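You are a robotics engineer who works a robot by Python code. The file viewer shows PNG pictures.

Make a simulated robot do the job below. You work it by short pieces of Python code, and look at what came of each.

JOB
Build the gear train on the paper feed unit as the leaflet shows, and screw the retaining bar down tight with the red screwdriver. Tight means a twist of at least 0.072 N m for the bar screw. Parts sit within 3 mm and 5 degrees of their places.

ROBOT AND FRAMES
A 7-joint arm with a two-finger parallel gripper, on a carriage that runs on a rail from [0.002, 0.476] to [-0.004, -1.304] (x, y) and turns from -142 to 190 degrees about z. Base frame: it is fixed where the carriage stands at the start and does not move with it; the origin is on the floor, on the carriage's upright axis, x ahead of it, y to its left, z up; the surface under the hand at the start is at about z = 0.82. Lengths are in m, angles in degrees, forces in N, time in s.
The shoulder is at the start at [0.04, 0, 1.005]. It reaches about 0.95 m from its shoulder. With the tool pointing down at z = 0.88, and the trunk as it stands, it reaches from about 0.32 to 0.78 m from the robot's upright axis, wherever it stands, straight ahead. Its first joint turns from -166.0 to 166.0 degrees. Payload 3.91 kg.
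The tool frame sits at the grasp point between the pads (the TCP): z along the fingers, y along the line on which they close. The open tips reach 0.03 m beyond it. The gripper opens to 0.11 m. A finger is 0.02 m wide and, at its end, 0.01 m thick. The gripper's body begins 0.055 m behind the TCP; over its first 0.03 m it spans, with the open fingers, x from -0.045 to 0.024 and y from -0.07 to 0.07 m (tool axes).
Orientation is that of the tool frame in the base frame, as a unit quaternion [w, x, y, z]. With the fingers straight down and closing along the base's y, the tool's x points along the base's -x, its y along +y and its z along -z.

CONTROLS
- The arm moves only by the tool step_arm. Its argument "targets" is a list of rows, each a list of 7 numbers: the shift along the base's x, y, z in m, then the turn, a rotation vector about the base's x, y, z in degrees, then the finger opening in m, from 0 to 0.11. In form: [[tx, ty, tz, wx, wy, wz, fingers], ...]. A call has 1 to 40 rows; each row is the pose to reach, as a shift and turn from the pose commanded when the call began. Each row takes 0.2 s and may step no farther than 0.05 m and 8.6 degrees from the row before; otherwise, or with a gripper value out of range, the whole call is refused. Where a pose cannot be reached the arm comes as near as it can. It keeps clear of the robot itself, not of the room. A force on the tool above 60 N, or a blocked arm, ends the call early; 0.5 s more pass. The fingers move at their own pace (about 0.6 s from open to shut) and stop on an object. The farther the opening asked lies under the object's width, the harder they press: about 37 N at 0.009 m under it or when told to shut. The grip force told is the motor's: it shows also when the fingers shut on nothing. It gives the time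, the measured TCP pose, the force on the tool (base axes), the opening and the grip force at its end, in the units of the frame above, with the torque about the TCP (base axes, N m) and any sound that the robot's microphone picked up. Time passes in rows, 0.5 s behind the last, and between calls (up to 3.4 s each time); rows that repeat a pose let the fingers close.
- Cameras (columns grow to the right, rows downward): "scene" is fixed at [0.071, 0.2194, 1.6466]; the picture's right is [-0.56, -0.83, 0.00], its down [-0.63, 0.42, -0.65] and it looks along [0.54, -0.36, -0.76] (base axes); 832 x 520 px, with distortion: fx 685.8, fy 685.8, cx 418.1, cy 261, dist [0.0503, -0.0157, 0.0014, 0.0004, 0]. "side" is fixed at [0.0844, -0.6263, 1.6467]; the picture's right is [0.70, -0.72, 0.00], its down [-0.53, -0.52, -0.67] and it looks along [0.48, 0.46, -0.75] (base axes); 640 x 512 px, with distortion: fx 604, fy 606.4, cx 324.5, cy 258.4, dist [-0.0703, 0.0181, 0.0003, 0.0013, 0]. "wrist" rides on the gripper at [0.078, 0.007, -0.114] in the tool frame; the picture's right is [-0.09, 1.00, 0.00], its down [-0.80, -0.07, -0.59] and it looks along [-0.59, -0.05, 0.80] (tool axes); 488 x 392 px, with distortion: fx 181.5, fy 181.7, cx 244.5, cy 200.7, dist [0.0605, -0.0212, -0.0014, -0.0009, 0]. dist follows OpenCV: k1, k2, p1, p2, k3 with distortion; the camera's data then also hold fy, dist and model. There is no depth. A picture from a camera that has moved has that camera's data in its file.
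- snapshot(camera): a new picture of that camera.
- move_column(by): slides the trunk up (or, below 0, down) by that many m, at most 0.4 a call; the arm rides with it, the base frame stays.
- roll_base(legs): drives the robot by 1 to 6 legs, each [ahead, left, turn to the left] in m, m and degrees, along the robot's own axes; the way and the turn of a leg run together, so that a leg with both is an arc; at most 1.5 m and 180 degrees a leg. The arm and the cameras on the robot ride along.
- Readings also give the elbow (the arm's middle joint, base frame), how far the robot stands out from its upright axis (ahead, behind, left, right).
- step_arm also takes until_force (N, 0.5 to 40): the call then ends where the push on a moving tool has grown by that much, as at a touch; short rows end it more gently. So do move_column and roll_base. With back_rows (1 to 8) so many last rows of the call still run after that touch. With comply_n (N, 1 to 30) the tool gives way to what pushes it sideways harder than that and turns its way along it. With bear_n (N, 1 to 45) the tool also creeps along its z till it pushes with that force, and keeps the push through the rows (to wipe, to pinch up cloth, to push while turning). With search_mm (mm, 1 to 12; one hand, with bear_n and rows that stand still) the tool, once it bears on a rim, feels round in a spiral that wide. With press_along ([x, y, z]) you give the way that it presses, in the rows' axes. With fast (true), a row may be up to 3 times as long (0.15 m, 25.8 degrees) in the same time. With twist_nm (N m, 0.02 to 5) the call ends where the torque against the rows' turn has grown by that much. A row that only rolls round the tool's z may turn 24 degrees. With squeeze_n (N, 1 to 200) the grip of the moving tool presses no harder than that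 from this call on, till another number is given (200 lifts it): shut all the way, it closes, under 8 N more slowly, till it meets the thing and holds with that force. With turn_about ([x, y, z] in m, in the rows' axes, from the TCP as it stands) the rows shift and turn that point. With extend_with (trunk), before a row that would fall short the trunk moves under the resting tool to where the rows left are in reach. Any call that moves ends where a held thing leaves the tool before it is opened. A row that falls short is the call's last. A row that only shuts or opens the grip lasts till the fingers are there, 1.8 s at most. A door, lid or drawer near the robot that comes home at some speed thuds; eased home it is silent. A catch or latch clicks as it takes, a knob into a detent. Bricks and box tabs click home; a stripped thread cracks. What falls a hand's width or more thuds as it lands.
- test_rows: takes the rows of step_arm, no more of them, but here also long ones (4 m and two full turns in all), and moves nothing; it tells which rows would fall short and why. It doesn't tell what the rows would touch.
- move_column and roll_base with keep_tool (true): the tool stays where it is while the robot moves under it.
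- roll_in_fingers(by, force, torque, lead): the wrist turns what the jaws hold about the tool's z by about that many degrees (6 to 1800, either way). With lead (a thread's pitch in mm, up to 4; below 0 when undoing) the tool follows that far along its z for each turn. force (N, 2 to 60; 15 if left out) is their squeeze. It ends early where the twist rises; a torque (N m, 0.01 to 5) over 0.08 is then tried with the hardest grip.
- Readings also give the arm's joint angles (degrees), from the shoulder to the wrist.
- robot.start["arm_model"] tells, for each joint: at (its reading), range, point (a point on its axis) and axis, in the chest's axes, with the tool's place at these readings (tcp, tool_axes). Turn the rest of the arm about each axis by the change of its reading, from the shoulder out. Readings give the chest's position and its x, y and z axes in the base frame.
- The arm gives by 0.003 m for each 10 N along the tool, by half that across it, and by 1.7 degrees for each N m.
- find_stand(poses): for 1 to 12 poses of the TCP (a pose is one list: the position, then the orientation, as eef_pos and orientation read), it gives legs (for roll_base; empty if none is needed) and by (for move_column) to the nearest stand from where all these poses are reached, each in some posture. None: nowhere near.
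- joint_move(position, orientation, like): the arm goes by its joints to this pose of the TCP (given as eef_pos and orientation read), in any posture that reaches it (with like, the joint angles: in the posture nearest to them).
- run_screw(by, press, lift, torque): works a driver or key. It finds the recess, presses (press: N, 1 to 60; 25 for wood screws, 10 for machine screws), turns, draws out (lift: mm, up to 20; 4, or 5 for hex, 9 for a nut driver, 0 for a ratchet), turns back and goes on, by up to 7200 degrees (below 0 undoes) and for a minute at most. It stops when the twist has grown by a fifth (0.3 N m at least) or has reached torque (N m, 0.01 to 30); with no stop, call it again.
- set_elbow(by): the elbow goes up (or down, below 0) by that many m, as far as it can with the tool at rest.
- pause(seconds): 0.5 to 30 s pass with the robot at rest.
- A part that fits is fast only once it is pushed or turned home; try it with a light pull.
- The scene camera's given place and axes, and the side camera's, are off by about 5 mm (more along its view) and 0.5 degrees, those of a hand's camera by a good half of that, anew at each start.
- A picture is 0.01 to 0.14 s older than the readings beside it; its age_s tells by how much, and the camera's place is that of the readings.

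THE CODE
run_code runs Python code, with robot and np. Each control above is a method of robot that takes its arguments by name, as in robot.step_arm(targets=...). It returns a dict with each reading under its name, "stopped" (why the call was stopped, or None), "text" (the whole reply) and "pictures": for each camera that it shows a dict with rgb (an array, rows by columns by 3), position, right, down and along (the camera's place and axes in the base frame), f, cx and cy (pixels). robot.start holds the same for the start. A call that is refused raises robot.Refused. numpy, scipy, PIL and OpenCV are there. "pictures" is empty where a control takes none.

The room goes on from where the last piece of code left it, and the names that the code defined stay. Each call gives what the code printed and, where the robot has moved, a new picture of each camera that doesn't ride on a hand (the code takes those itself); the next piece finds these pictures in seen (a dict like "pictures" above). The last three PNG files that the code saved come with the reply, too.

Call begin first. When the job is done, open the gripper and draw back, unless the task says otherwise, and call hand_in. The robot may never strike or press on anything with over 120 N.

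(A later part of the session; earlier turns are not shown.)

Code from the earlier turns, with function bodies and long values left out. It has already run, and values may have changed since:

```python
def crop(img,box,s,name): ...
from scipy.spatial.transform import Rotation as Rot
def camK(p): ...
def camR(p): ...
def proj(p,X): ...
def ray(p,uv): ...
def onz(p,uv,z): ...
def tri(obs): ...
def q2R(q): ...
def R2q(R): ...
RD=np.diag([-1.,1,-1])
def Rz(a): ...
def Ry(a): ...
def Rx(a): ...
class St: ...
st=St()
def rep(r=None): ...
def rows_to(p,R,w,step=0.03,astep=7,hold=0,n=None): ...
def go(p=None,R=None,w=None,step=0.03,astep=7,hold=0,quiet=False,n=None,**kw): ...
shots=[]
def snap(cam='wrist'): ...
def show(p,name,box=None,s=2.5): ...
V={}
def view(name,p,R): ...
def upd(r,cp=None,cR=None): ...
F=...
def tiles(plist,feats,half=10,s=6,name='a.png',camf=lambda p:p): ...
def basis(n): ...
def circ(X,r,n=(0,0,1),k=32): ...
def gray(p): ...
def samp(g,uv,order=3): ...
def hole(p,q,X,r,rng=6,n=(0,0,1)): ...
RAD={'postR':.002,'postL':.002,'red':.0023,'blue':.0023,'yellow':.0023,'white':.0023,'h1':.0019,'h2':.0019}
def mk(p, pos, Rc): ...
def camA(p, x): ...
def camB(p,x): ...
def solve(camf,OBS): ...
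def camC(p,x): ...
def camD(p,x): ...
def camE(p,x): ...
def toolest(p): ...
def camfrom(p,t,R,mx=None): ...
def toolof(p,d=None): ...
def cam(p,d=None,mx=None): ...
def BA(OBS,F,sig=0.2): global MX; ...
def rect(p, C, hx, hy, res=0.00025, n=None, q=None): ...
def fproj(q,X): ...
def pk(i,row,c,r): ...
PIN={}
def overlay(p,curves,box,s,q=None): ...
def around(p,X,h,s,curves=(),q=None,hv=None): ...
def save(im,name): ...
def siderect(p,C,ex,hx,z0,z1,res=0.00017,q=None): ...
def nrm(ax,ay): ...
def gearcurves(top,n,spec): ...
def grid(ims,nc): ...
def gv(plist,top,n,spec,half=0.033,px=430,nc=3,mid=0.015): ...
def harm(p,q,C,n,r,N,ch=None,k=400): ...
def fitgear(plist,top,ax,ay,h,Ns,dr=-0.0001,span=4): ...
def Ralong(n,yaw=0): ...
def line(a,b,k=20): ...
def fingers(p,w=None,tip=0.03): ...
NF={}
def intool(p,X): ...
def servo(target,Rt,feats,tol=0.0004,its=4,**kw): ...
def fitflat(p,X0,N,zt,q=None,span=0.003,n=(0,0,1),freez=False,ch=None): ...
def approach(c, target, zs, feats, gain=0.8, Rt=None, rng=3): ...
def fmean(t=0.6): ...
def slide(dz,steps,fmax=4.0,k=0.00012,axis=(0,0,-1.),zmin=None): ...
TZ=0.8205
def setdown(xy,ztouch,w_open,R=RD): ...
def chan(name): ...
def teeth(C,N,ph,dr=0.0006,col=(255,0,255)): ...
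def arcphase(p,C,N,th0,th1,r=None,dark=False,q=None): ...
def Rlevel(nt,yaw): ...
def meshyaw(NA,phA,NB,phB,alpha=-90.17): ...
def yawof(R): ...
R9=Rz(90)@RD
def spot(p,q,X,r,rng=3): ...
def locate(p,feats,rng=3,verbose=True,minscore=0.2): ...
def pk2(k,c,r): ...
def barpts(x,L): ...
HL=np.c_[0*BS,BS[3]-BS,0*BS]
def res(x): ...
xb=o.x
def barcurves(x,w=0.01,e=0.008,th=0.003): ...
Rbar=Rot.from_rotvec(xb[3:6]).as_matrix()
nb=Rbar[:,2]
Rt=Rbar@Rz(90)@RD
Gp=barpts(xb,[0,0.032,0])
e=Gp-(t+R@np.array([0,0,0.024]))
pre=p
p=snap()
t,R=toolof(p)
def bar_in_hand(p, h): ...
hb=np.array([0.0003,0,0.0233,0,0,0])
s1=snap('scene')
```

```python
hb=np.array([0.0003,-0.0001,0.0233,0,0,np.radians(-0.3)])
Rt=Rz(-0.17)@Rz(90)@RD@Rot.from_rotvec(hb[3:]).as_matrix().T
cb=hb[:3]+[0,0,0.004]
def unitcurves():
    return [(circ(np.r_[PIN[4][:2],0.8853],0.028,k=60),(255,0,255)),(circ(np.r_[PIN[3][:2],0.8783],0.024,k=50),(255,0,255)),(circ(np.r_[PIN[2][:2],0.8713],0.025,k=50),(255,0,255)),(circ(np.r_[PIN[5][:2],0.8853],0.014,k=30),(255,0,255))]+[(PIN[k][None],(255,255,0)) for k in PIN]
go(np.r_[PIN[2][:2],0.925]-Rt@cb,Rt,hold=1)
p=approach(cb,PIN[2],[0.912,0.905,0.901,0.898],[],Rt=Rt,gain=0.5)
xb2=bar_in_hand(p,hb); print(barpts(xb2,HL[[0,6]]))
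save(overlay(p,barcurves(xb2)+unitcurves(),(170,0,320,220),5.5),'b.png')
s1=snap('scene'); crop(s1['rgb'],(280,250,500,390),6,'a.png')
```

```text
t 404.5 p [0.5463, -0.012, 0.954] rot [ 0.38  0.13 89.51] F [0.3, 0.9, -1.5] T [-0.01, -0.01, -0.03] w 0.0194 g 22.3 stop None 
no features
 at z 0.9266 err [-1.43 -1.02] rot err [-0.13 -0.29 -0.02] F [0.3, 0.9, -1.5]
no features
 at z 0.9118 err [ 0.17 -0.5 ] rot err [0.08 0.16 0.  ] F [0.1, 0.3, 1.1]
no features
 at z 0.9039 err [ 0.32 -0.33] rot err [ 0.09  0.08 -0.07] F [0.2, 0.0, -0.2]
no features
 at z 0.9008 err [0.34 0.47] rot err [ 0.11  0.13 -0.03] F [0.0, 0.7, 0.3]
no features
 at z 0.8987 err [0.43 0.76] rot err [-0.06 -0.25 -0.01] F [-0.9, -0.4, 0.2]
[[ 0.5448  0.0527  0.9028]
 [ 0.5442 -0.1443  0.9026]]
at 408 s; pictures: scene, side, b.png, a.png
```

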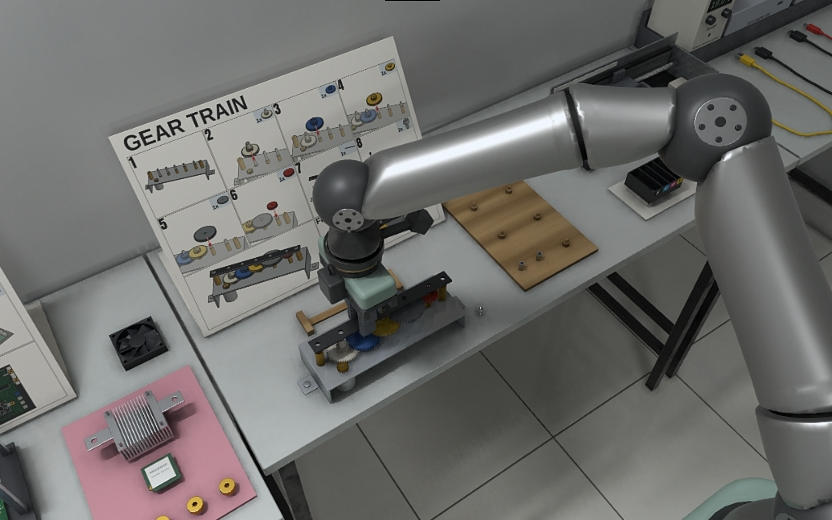

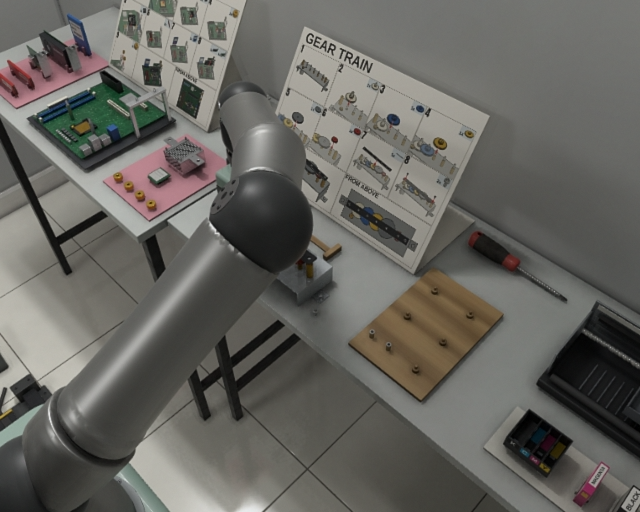

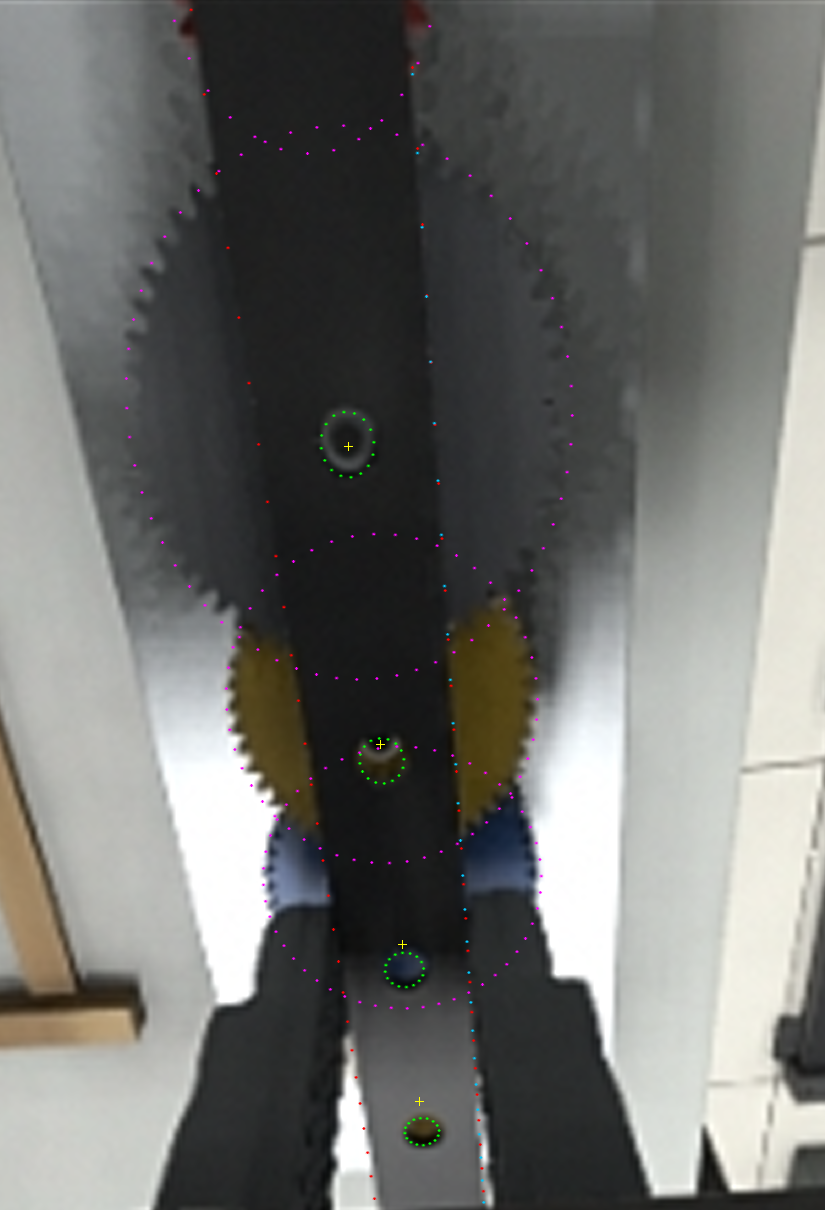

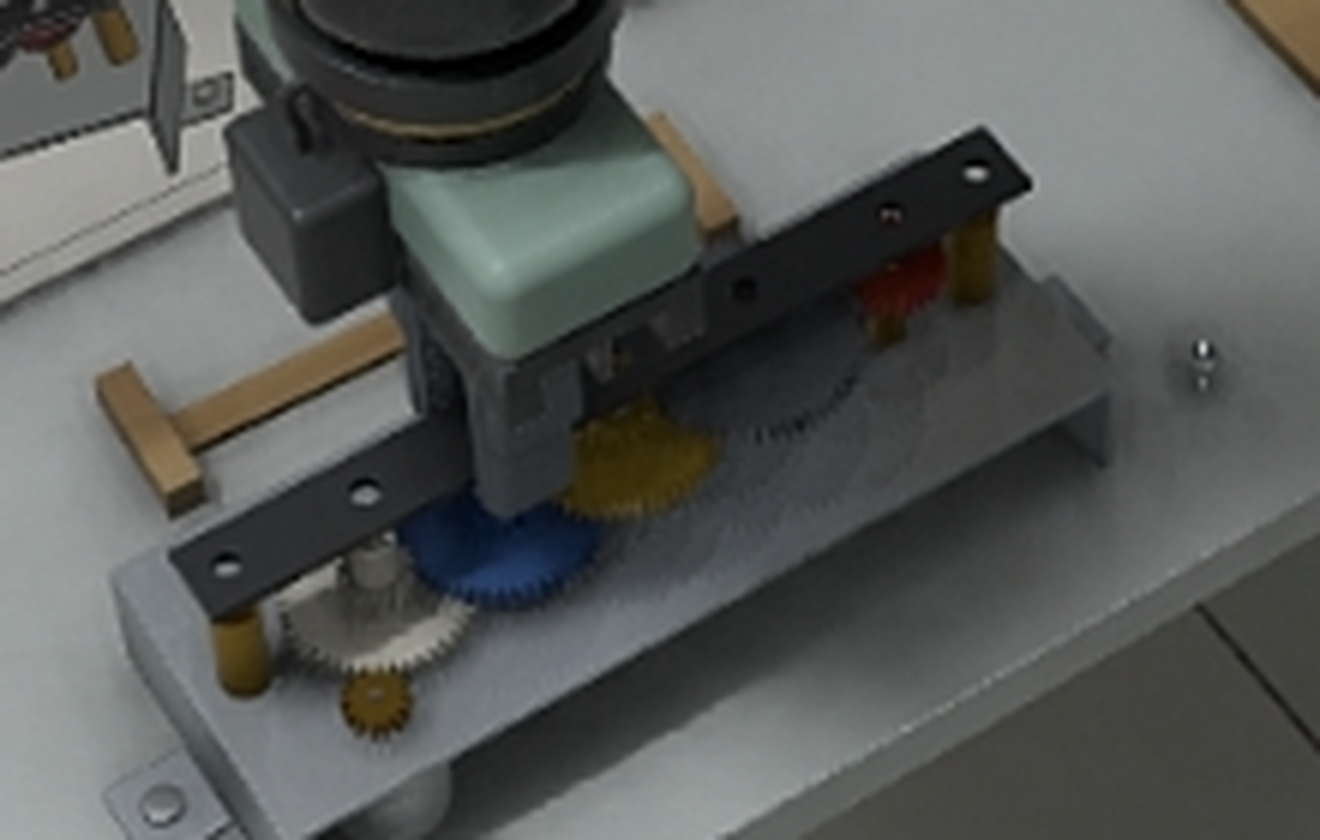

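```python
ok=slide(0.001,16,fmax=2.5)
p=snap(); p['d']=np.zeros(6); xb2=bar_in_hand(p,hb); print(barpts(xb2,HL[[0,2,6]]))
save(overlay(p,barcurves(xb2)+unitcurves(),(170,0,320,220),5.5),'b.png')
s1=snap('scene'); crop(s1['rgb'],(280,250,500,390),6,'a.png')
```

```text
z 0.9261 cz 0.9253 F [ 0.3 -0.1 -0.5] T [-0.01, 0.01, -0.03]
  z 0.9238 cz 0.9243 F [-0.5  0.4 -0.3] T [0.02, 0.02, 0.03]
  z 0.9236 cz 0.9233 F [-0.7 -0.5 -0.2] T [0.03, -0.02, -0.03]
  z 0.9236 cz 0.9223 F [-1.   0.2  0.4] T [-0.01, -0.03, -0.02]
  z 0.9219 cz 0.9213 F [-0.4 -0.5 -0.1] T [0.01, -0.01, 0.02]
  z 0.9203 cz 0.9203 F [0.8 1.  0.2] T [0.04, 0.02, 0.02]
  z 0.9203 cz 0.9193 F [ 0.5 -0.2  0.9] T [0.02, 0.01, 0.02]
  z 0.9202 cz 0.9183 F [0.6 0.3 0.1] T [0.02, 0.01, -0.01]
  z 0.9198 cz 0.9173 F [1.1 1.3 2.5] T [-0.02, -0.05, 0.01]
  z 0.9188 cz 0.9163 F [ 3.  -0.1  1.7] T [0.0, -0.09, -0.1]
  z 0.9157 cz 0.9153 F [ 2.2 -0.9  0.8] T [-0.03, -0.05, -0.08]
  z 0.9148 cz 0.9143 F [ 0.4  0.1 -0.4] T [-0.02, -0.01, -0.02]
  z 0.9150 cz 0.9133 F [ 0.3 -0.2  0.2] T [0.01, 0.01, -0.02]
  z 0.9144 cz 0.9123 F [-0.5 -0.2 -0.1] T [-0.11, 0.02, -0.02]
  z 0.9141 cz 0.9113 F [0.5 1.  1.6] T [-0.13, 0.01, 0.01]
  z 0.9141 cz 0.9103 F [-1.3  1.1  5. ] T [-0.11, 0.03, -0.01]
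[[ 0.5452  0.0544  0.8905]
 [ 0.5451 -0.0117  0.8906]
 [ 0.5448 -0.1426  0.8906]]
at 426 s; pictures: scene, side, b.png, a.png
```

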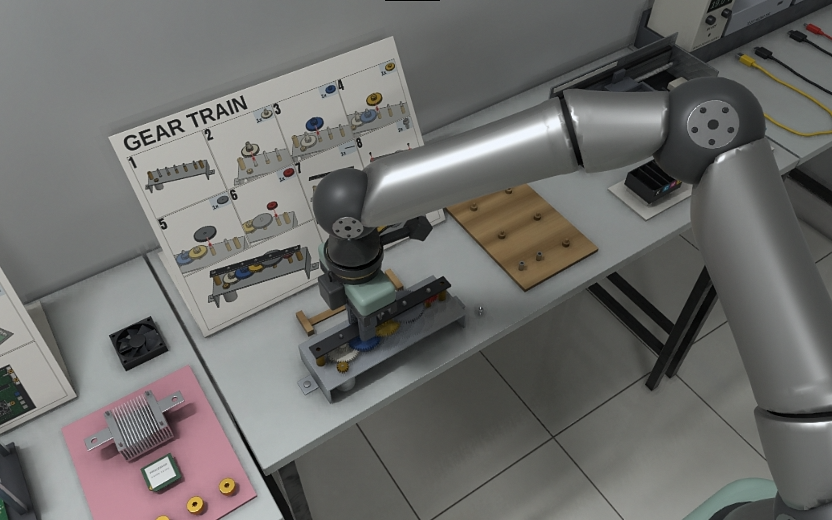

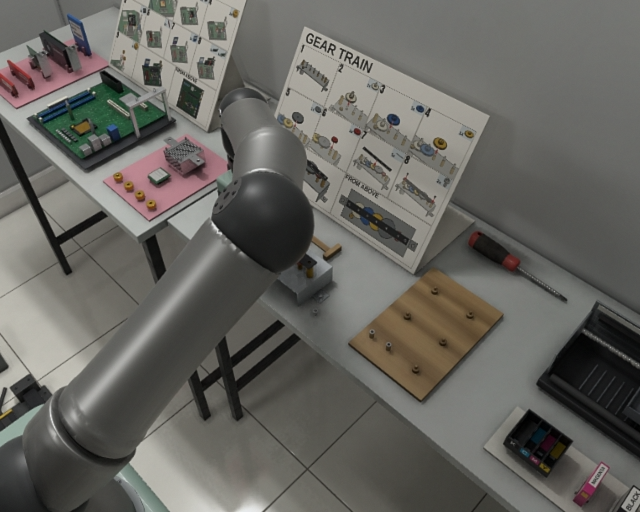

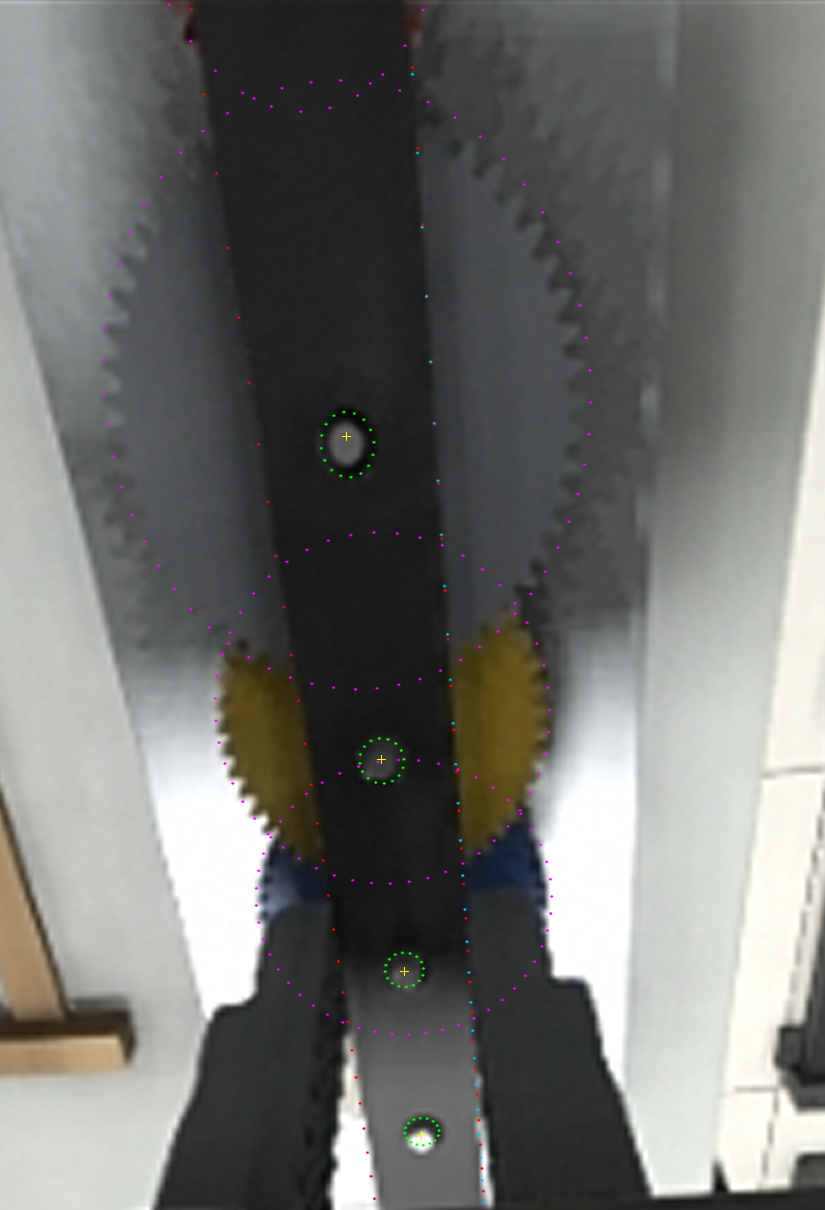

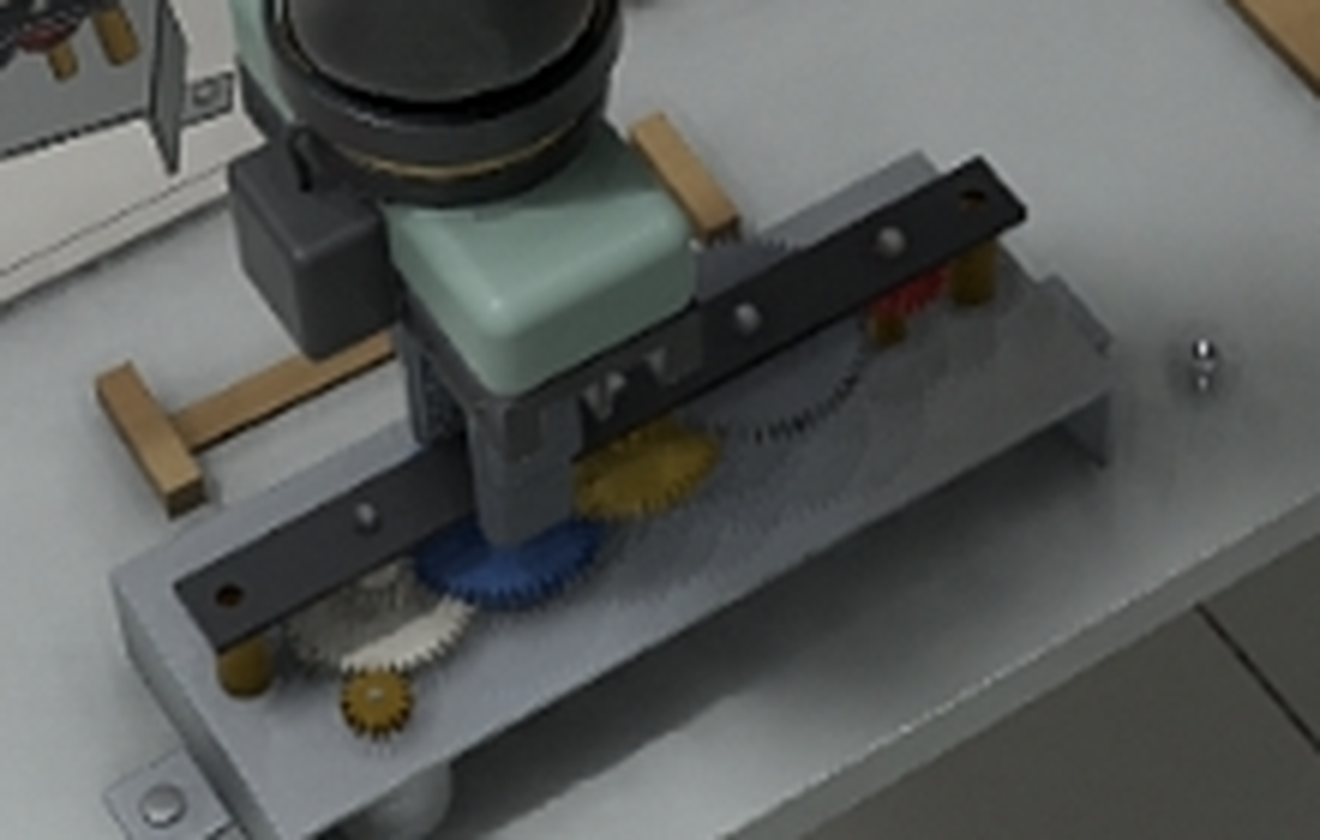

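```python
go(st.cp+[0,0,0.003],quiet=True)
go(w=0.032,hold=2)
go(st.cp+[0,0,0.045],step=0.015,quiet=True)
hv=[]
for P_ in ([0.62,0.053,0.94],[0.62,-0.1435,0.94]):
    go(P_,RD,w=0.11,quiet=True); p=snap(); locate(p,[]); hv.append(p)
im=np.hstack([rect(hv[0],np.r_[F['postL'][:2],0.8904],0.012,0.012,0.00005),rect(hv[1],np.r_[F['postR'][:2],0.8904],0.012,0.012,0.00005)]); save(im,'a.png')
go([0.46,-0.06,0.96],Ry(-40)@RD,quiet=True)
print(robot.test_rows(targets=rows_to([0.45,-0.05,0.875],Ry(-55)@RD,0.11))['text'])
print(st.last['text'])
```

```text
t 427.9 p [0.5464, -0.0119, 0.9142] rot [ 0.38  0.13 89.35] F [0.3, 0.5, -0.6] T [-0.04, 0.01, -0.01] w 0.0323 g 0.0 stop None 
no features
no features
every row is in reach
time: 435.6
eef_pos: [0.4602, -0.0606, 0.9614]
orientation: [0.344, -0.001, 0.939, 0.002]
force: [0.9, -0.4, 0.9]
wrist_torque: [-0.01, -0.03, -0.02]
width: 0.1098
grip_force: 0.0
joint angles: [0.8, 8.2, 33.2, 135.0, -86.8, 23.6, 109.3]
elbow: [0.1254, -0.2134, 1.3753]
joints allow a turn about the tool's z of: [60.0, -280.0]
trunk travel left (down, up): [-0.45, 0.14]
robot x, y, heading: [-0.0023, -0.2307, -0.0]
stands out: [0.487, 0.209, 0.919, 1.282]
chest position: [-0.0012, -0.2321, 1.0047]
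chest axes: [[1.0, -0.0001, -0.0001], [0.0001, 1.0, 0.0], [0.0001, 0.0, 1.0]]
at 436 s; pictures: scene, side, a.png
```

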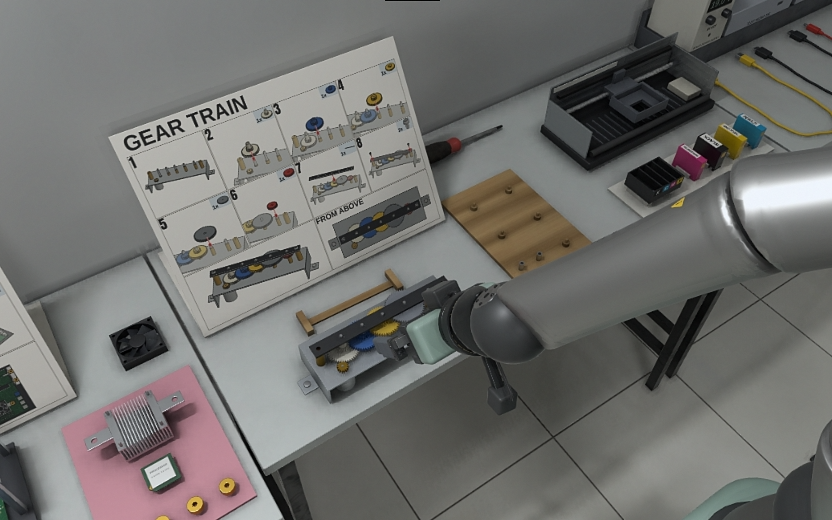

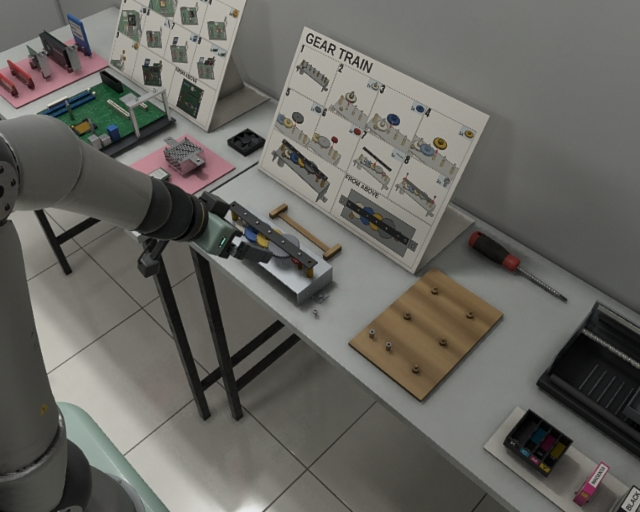

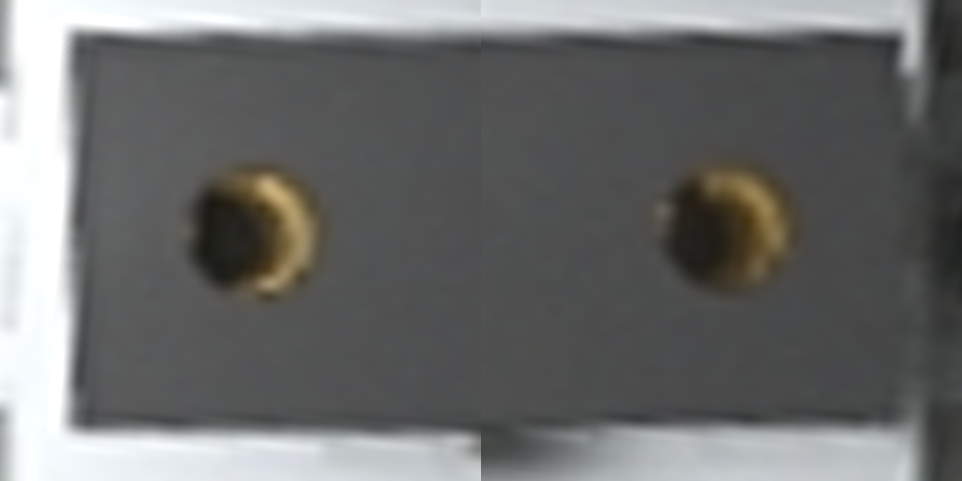

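```python
go([0.45,-0.05,0.88],Ry(-55)@RD); p=snap()
im=p['rgb'][::-1,::-1]; crop(im,(90,150,400,300),4.3,'a.png')
im2=np.clip((im/255.)**0.5*255,0,255).astype(np.uint8); crop(im2,(130,180,360,270),5.8,'b.png')
```

```text
t 436.6 p [0.4507, -0.0466, 0.8788] rot [  0.24 -55.18   0.12] F [0.6, -0.1, 0.1] T [-0.03, 0.02, 0.0] w 0.1098 g 0.0 stop None
at 437 s; pictures: scene, side, a.png, b.png
```

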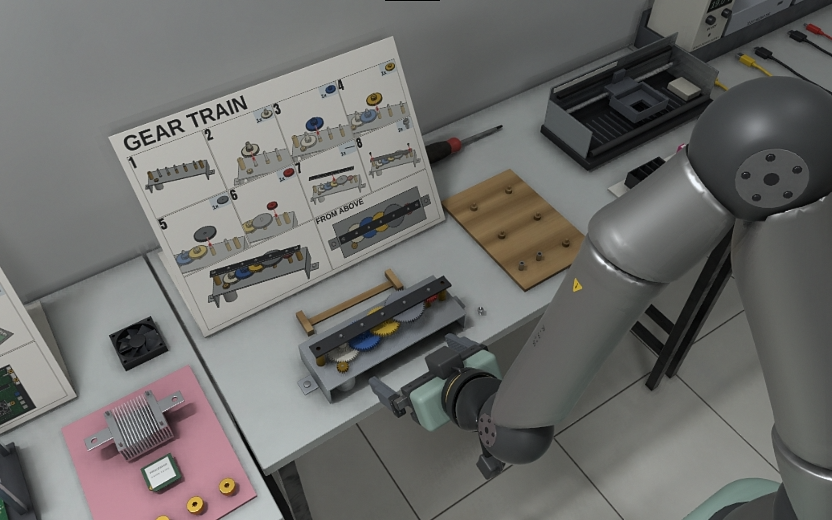

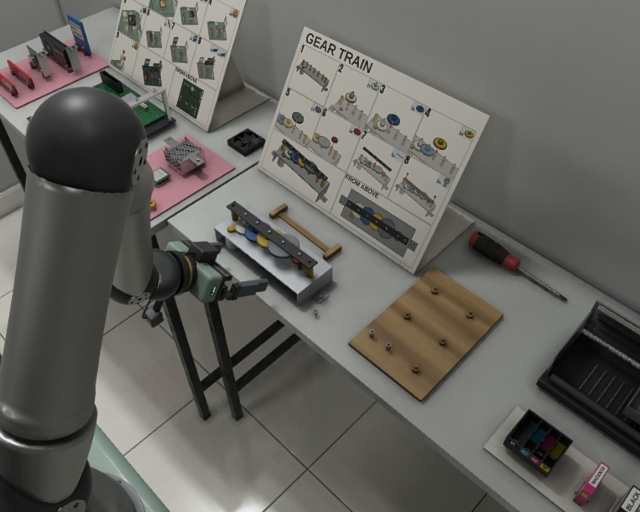

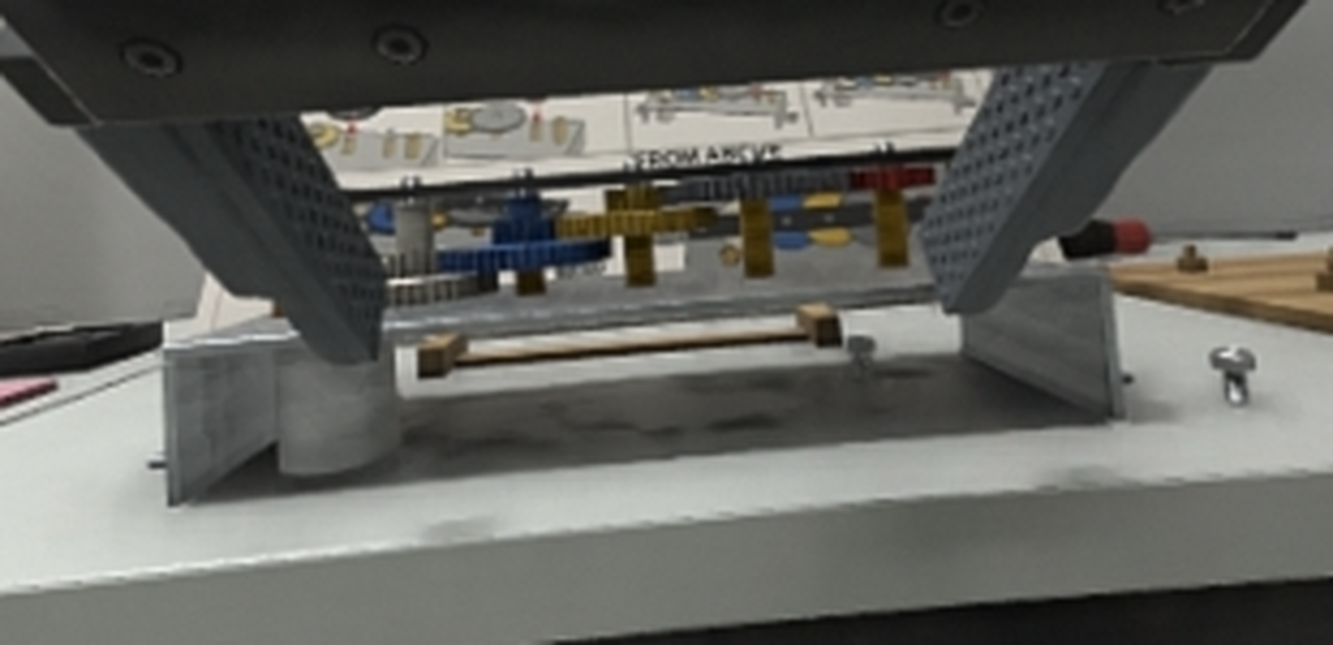

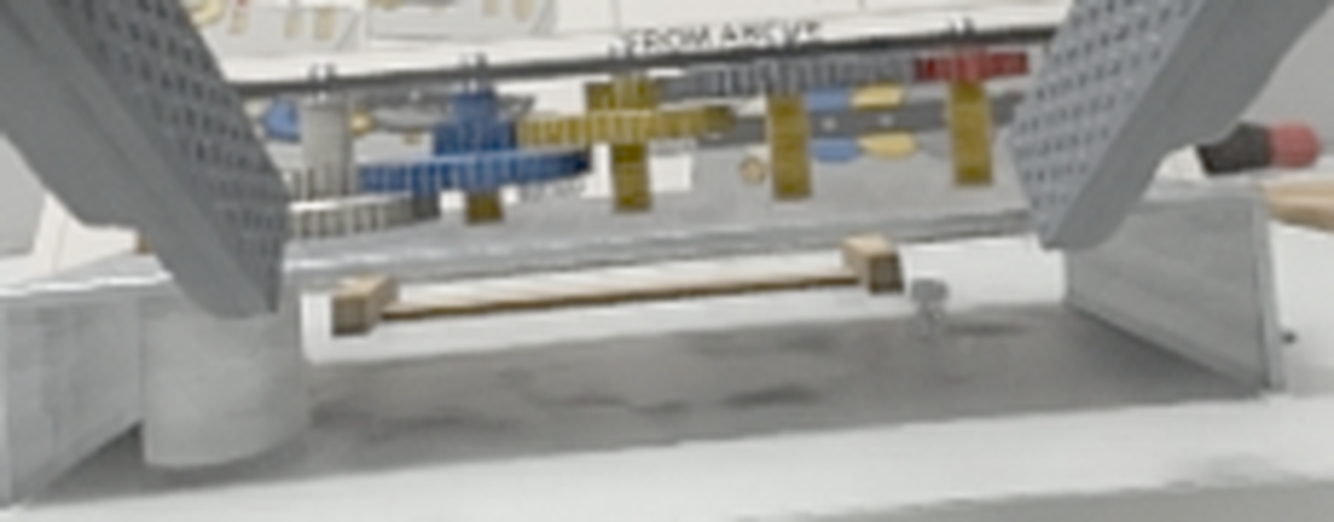

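```python
u0=p; uv=[]
for P_,R_ in [([0.47,-0.115,0.885],Ry(-55)@RD),([0.465,-0.15,0.885],Rz(20)@Ry(-55)@RD),([0.47,-0.07,0.885],Rz(-20)@Ry(-55)@RD)]:
    go(P_,R_); uv.append(snap())
uv=[u0]+uv
X0=onz(cam(u0),(487-(90+862/4.3),391-(150+378/4.3)),TZ)[0]; print(X0)
def gam(im,g=0.6): return np.clip((im/255.)**g*255,0,255).astype(np.uint8)
ims=[gam(around(s_,X0+[0,0,0.007],20,16,[X0[None]]))[::-1,::-1] for s_ in uv]
save(grid(ims,2),'a.png')
for s_ in uv: print(fproj(cam(s_),X0+[0,0,0.007])[0].round())
save(np.vstack([rect(s_,[0.545,-0.045,0.8555],0.05,0.13,0.0002) for s_ in (shots[0],shots[12])]),'b.png')
```

```text
t 437.6 p [0.4695, -0.1173, 0.8847] rot [  0.24 -55.03   0.12] F [-0.2, -0.3, 0.5] T [-0.01, 0.02, 0.01] w 0.1098 g 0.0 stop None 
!! OFF TARGET [ 0.0036  0.0315 -0.0005] 
 time: 437.9
eef_pos: [0.4686, -0.1185, 0.8845]
orientation: [0.462, -0.008, 0.887, 0.005]
force: [0.8, -0.5, 0.7]
wrist_torque: [0.03, 0.02, 0.02]
width: 0.1098
grip_force: 0.1
joint angles: [6.2, 24.3, 31.2, 146.7, -147.0, 49.8, 159.3]
elbow: [0.2261, -0.2291, 1.3373]
out of reach, approached as far as the arm can: row 1 (row 1: joint 4 at its end (1 is at the shoulder); short by 0.01 m and 5.0 d
t 437.9 p [0.4686, -0.1185, 0.8845] rot [  0.6  -55.02   0.95] F [0.8, -0.5, 0.7] T [0.03, 0.02, 0.02] w 0.1098 g 0.1 stop None 
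t 439.2 p [0.4718, -0.0684, 0.8858] rot [ -9.81 -54.22 -18.43] F [-0.1, 0.5, 0.7] T [0.0, -0.01, 0.03] w 0.1098 g 0.1 stop None 
[ 0.5572 -0.1111  0.8205]
[197. 158.]
[248. 146.]
[249. 146.]
[236. 148.]
at 439 s; pictures: scene, side, a.png, b.png
```

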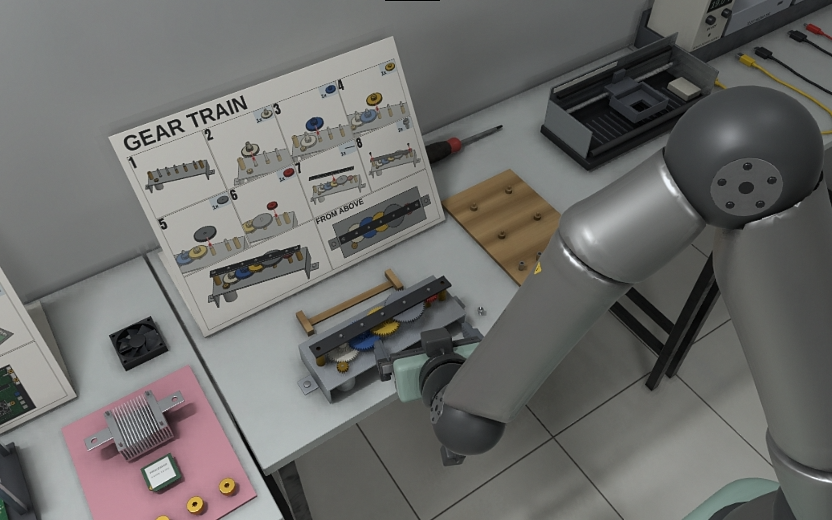

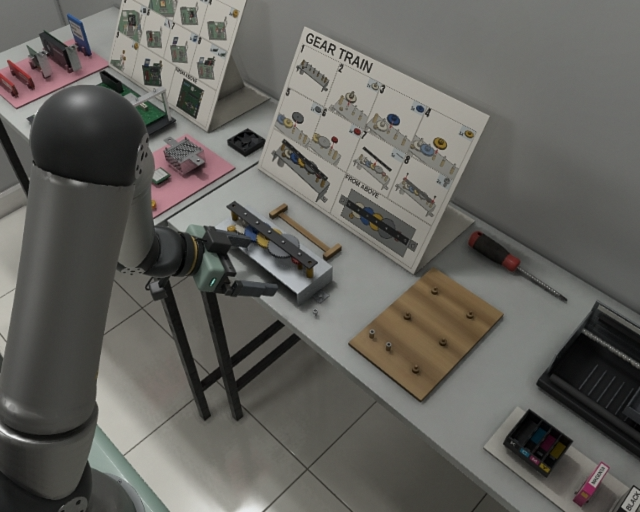

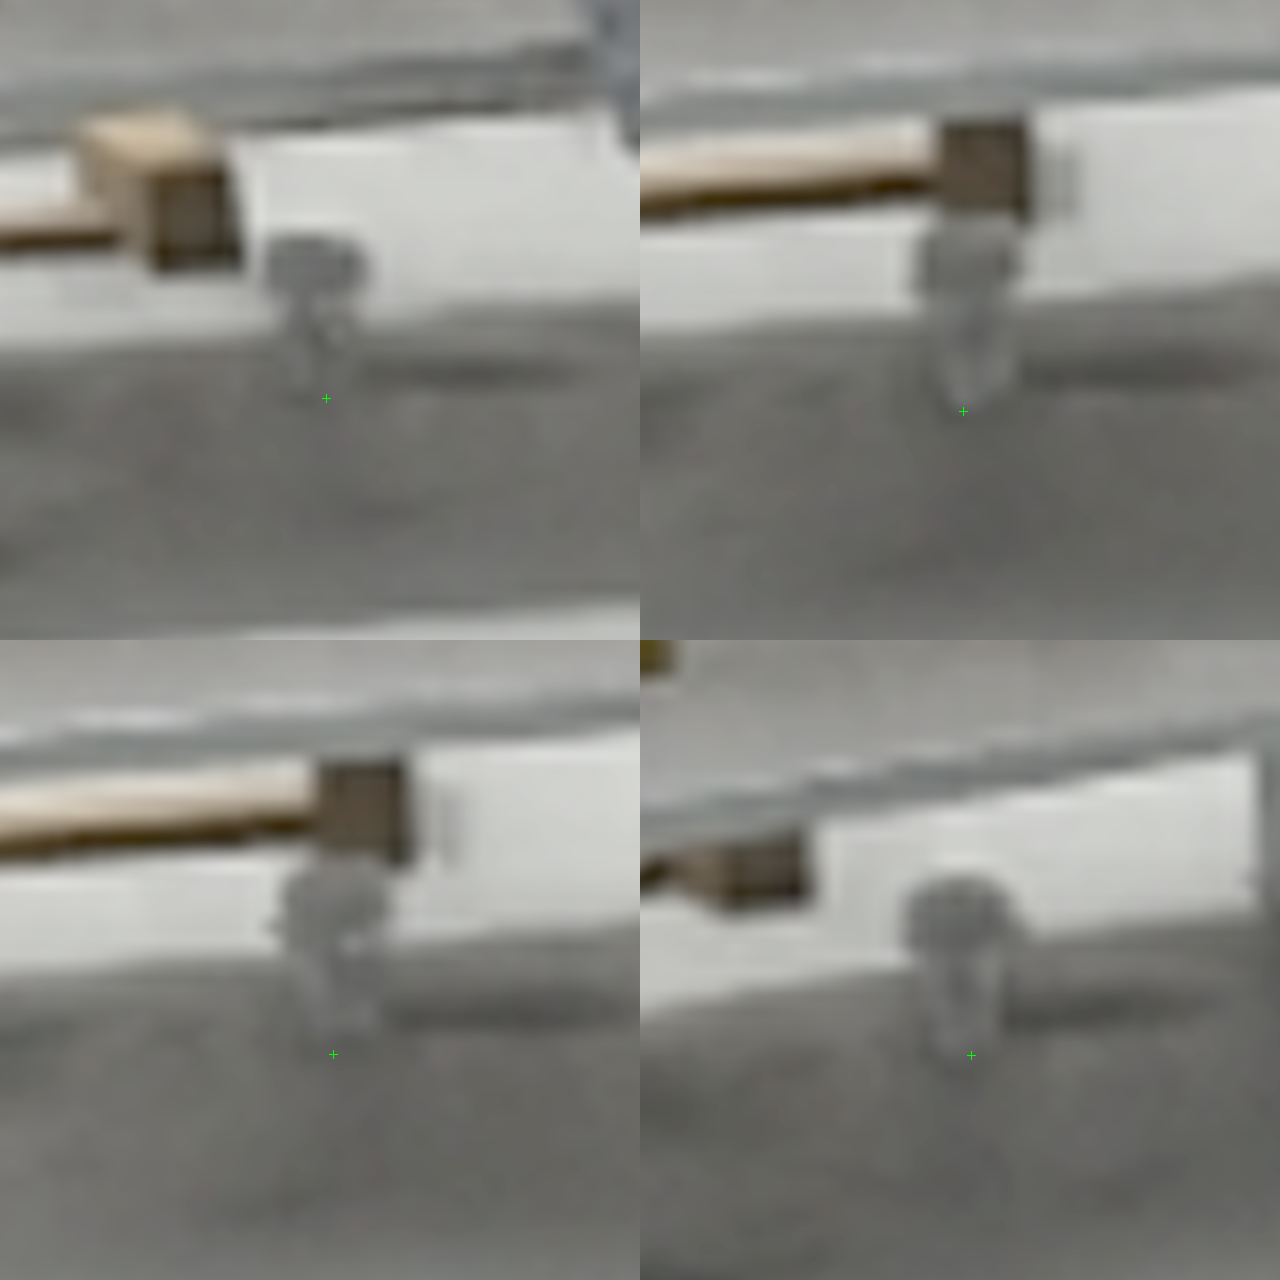

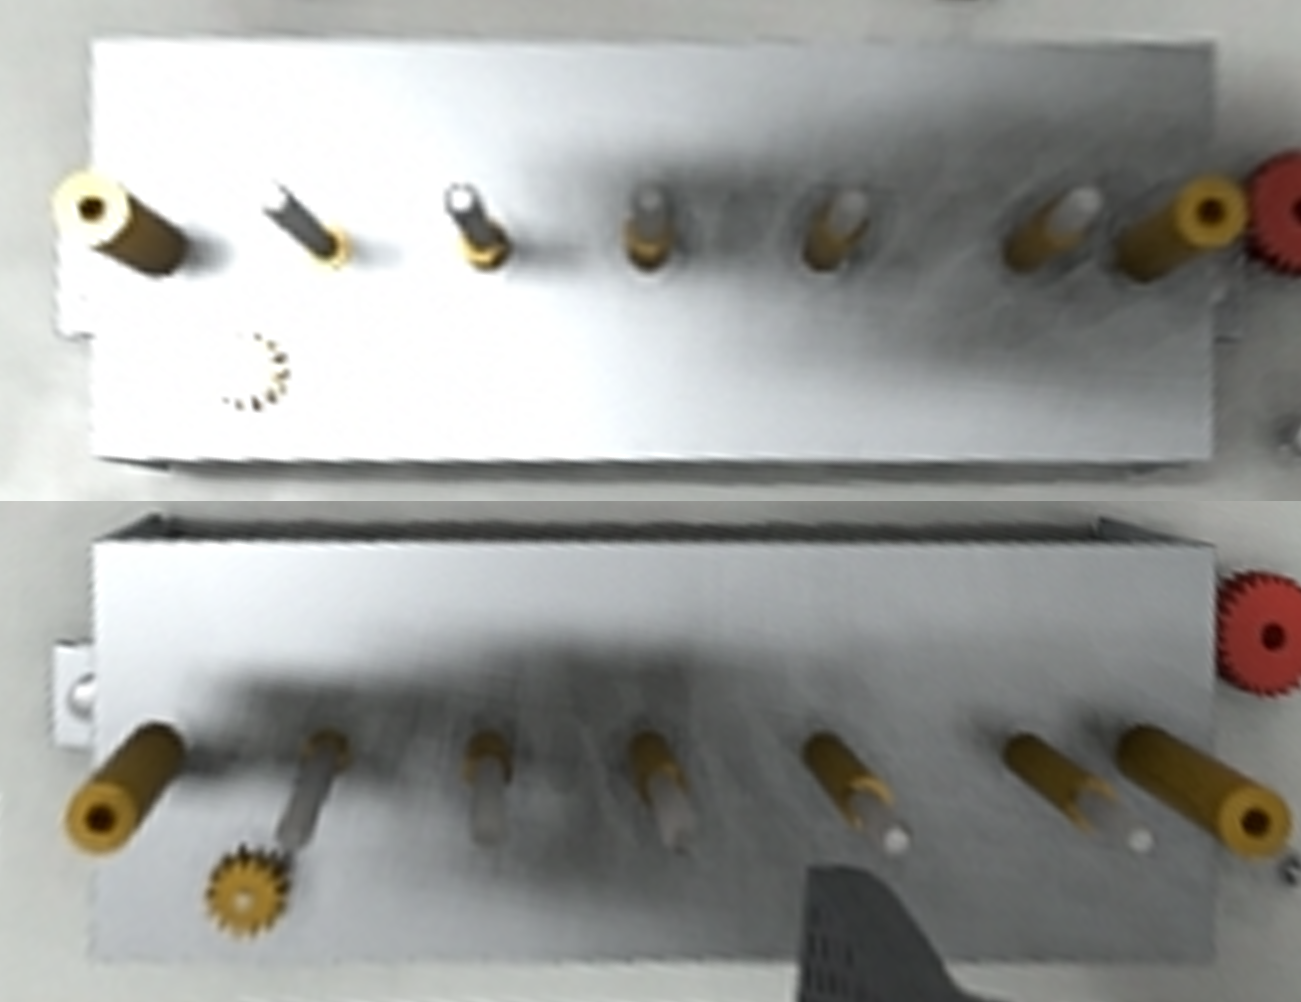

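```python
go([0.47,-0.07,0.95],Ry(-50)@RD,quiet=True); go([0.52,-0.1,0.98],RD)
# front face of the unit and the table edge
im=[siderect(s_,[0.503,-0.11],[0,-1,0],0.06,0.81,0.865,0.0001) for s_ in (uv[0],uv[1])]
save(np.vstack(im),'a.png')
# visible screw
sv=[shots[5],V['s1'],uv[0],uv[1],uv[3]]
Xs,e=tri([(cam(shots[5]),(140+795/4.4,20+237/4.4)),(cam(shots[1]),(60+627/3.3,295/3.3)),(cam(shots[2]),(60+1164/3.3,252/3.3))]); print(Xs,e)
ims=[]
for s_ in sv:
    d=Xs-cam(s_)['position']; ex=np.array([d[1],-d[0],0]); ex/=np.linalg.norm(ex)
    ims.append(siderect(s_,Xs,ex,0.008,0.815,0.84,0.00006))
save(grid(ims,5),'b.png')
save(rect(shots[0],[0.47,-0.11,TZ],0.03,0.08,0.00015),'c.png')
```

```text
t 442.3 p [0.5221, -0.097, 0.9832] rot [0.34 0.11 0.  ] F [0.6, -0.4, 0.3] T [-0.01, 0.03, -0.01] w 0.1098 g 0.0 stop None 
[ 0.5103 -0.1897  0.833 ] [array([-0.2, -0.2]), array([-0. , -0.1]), array([0.2, 0.1])]
at 442 s; pictures: scene, side, a.png, b.png, c.png
```

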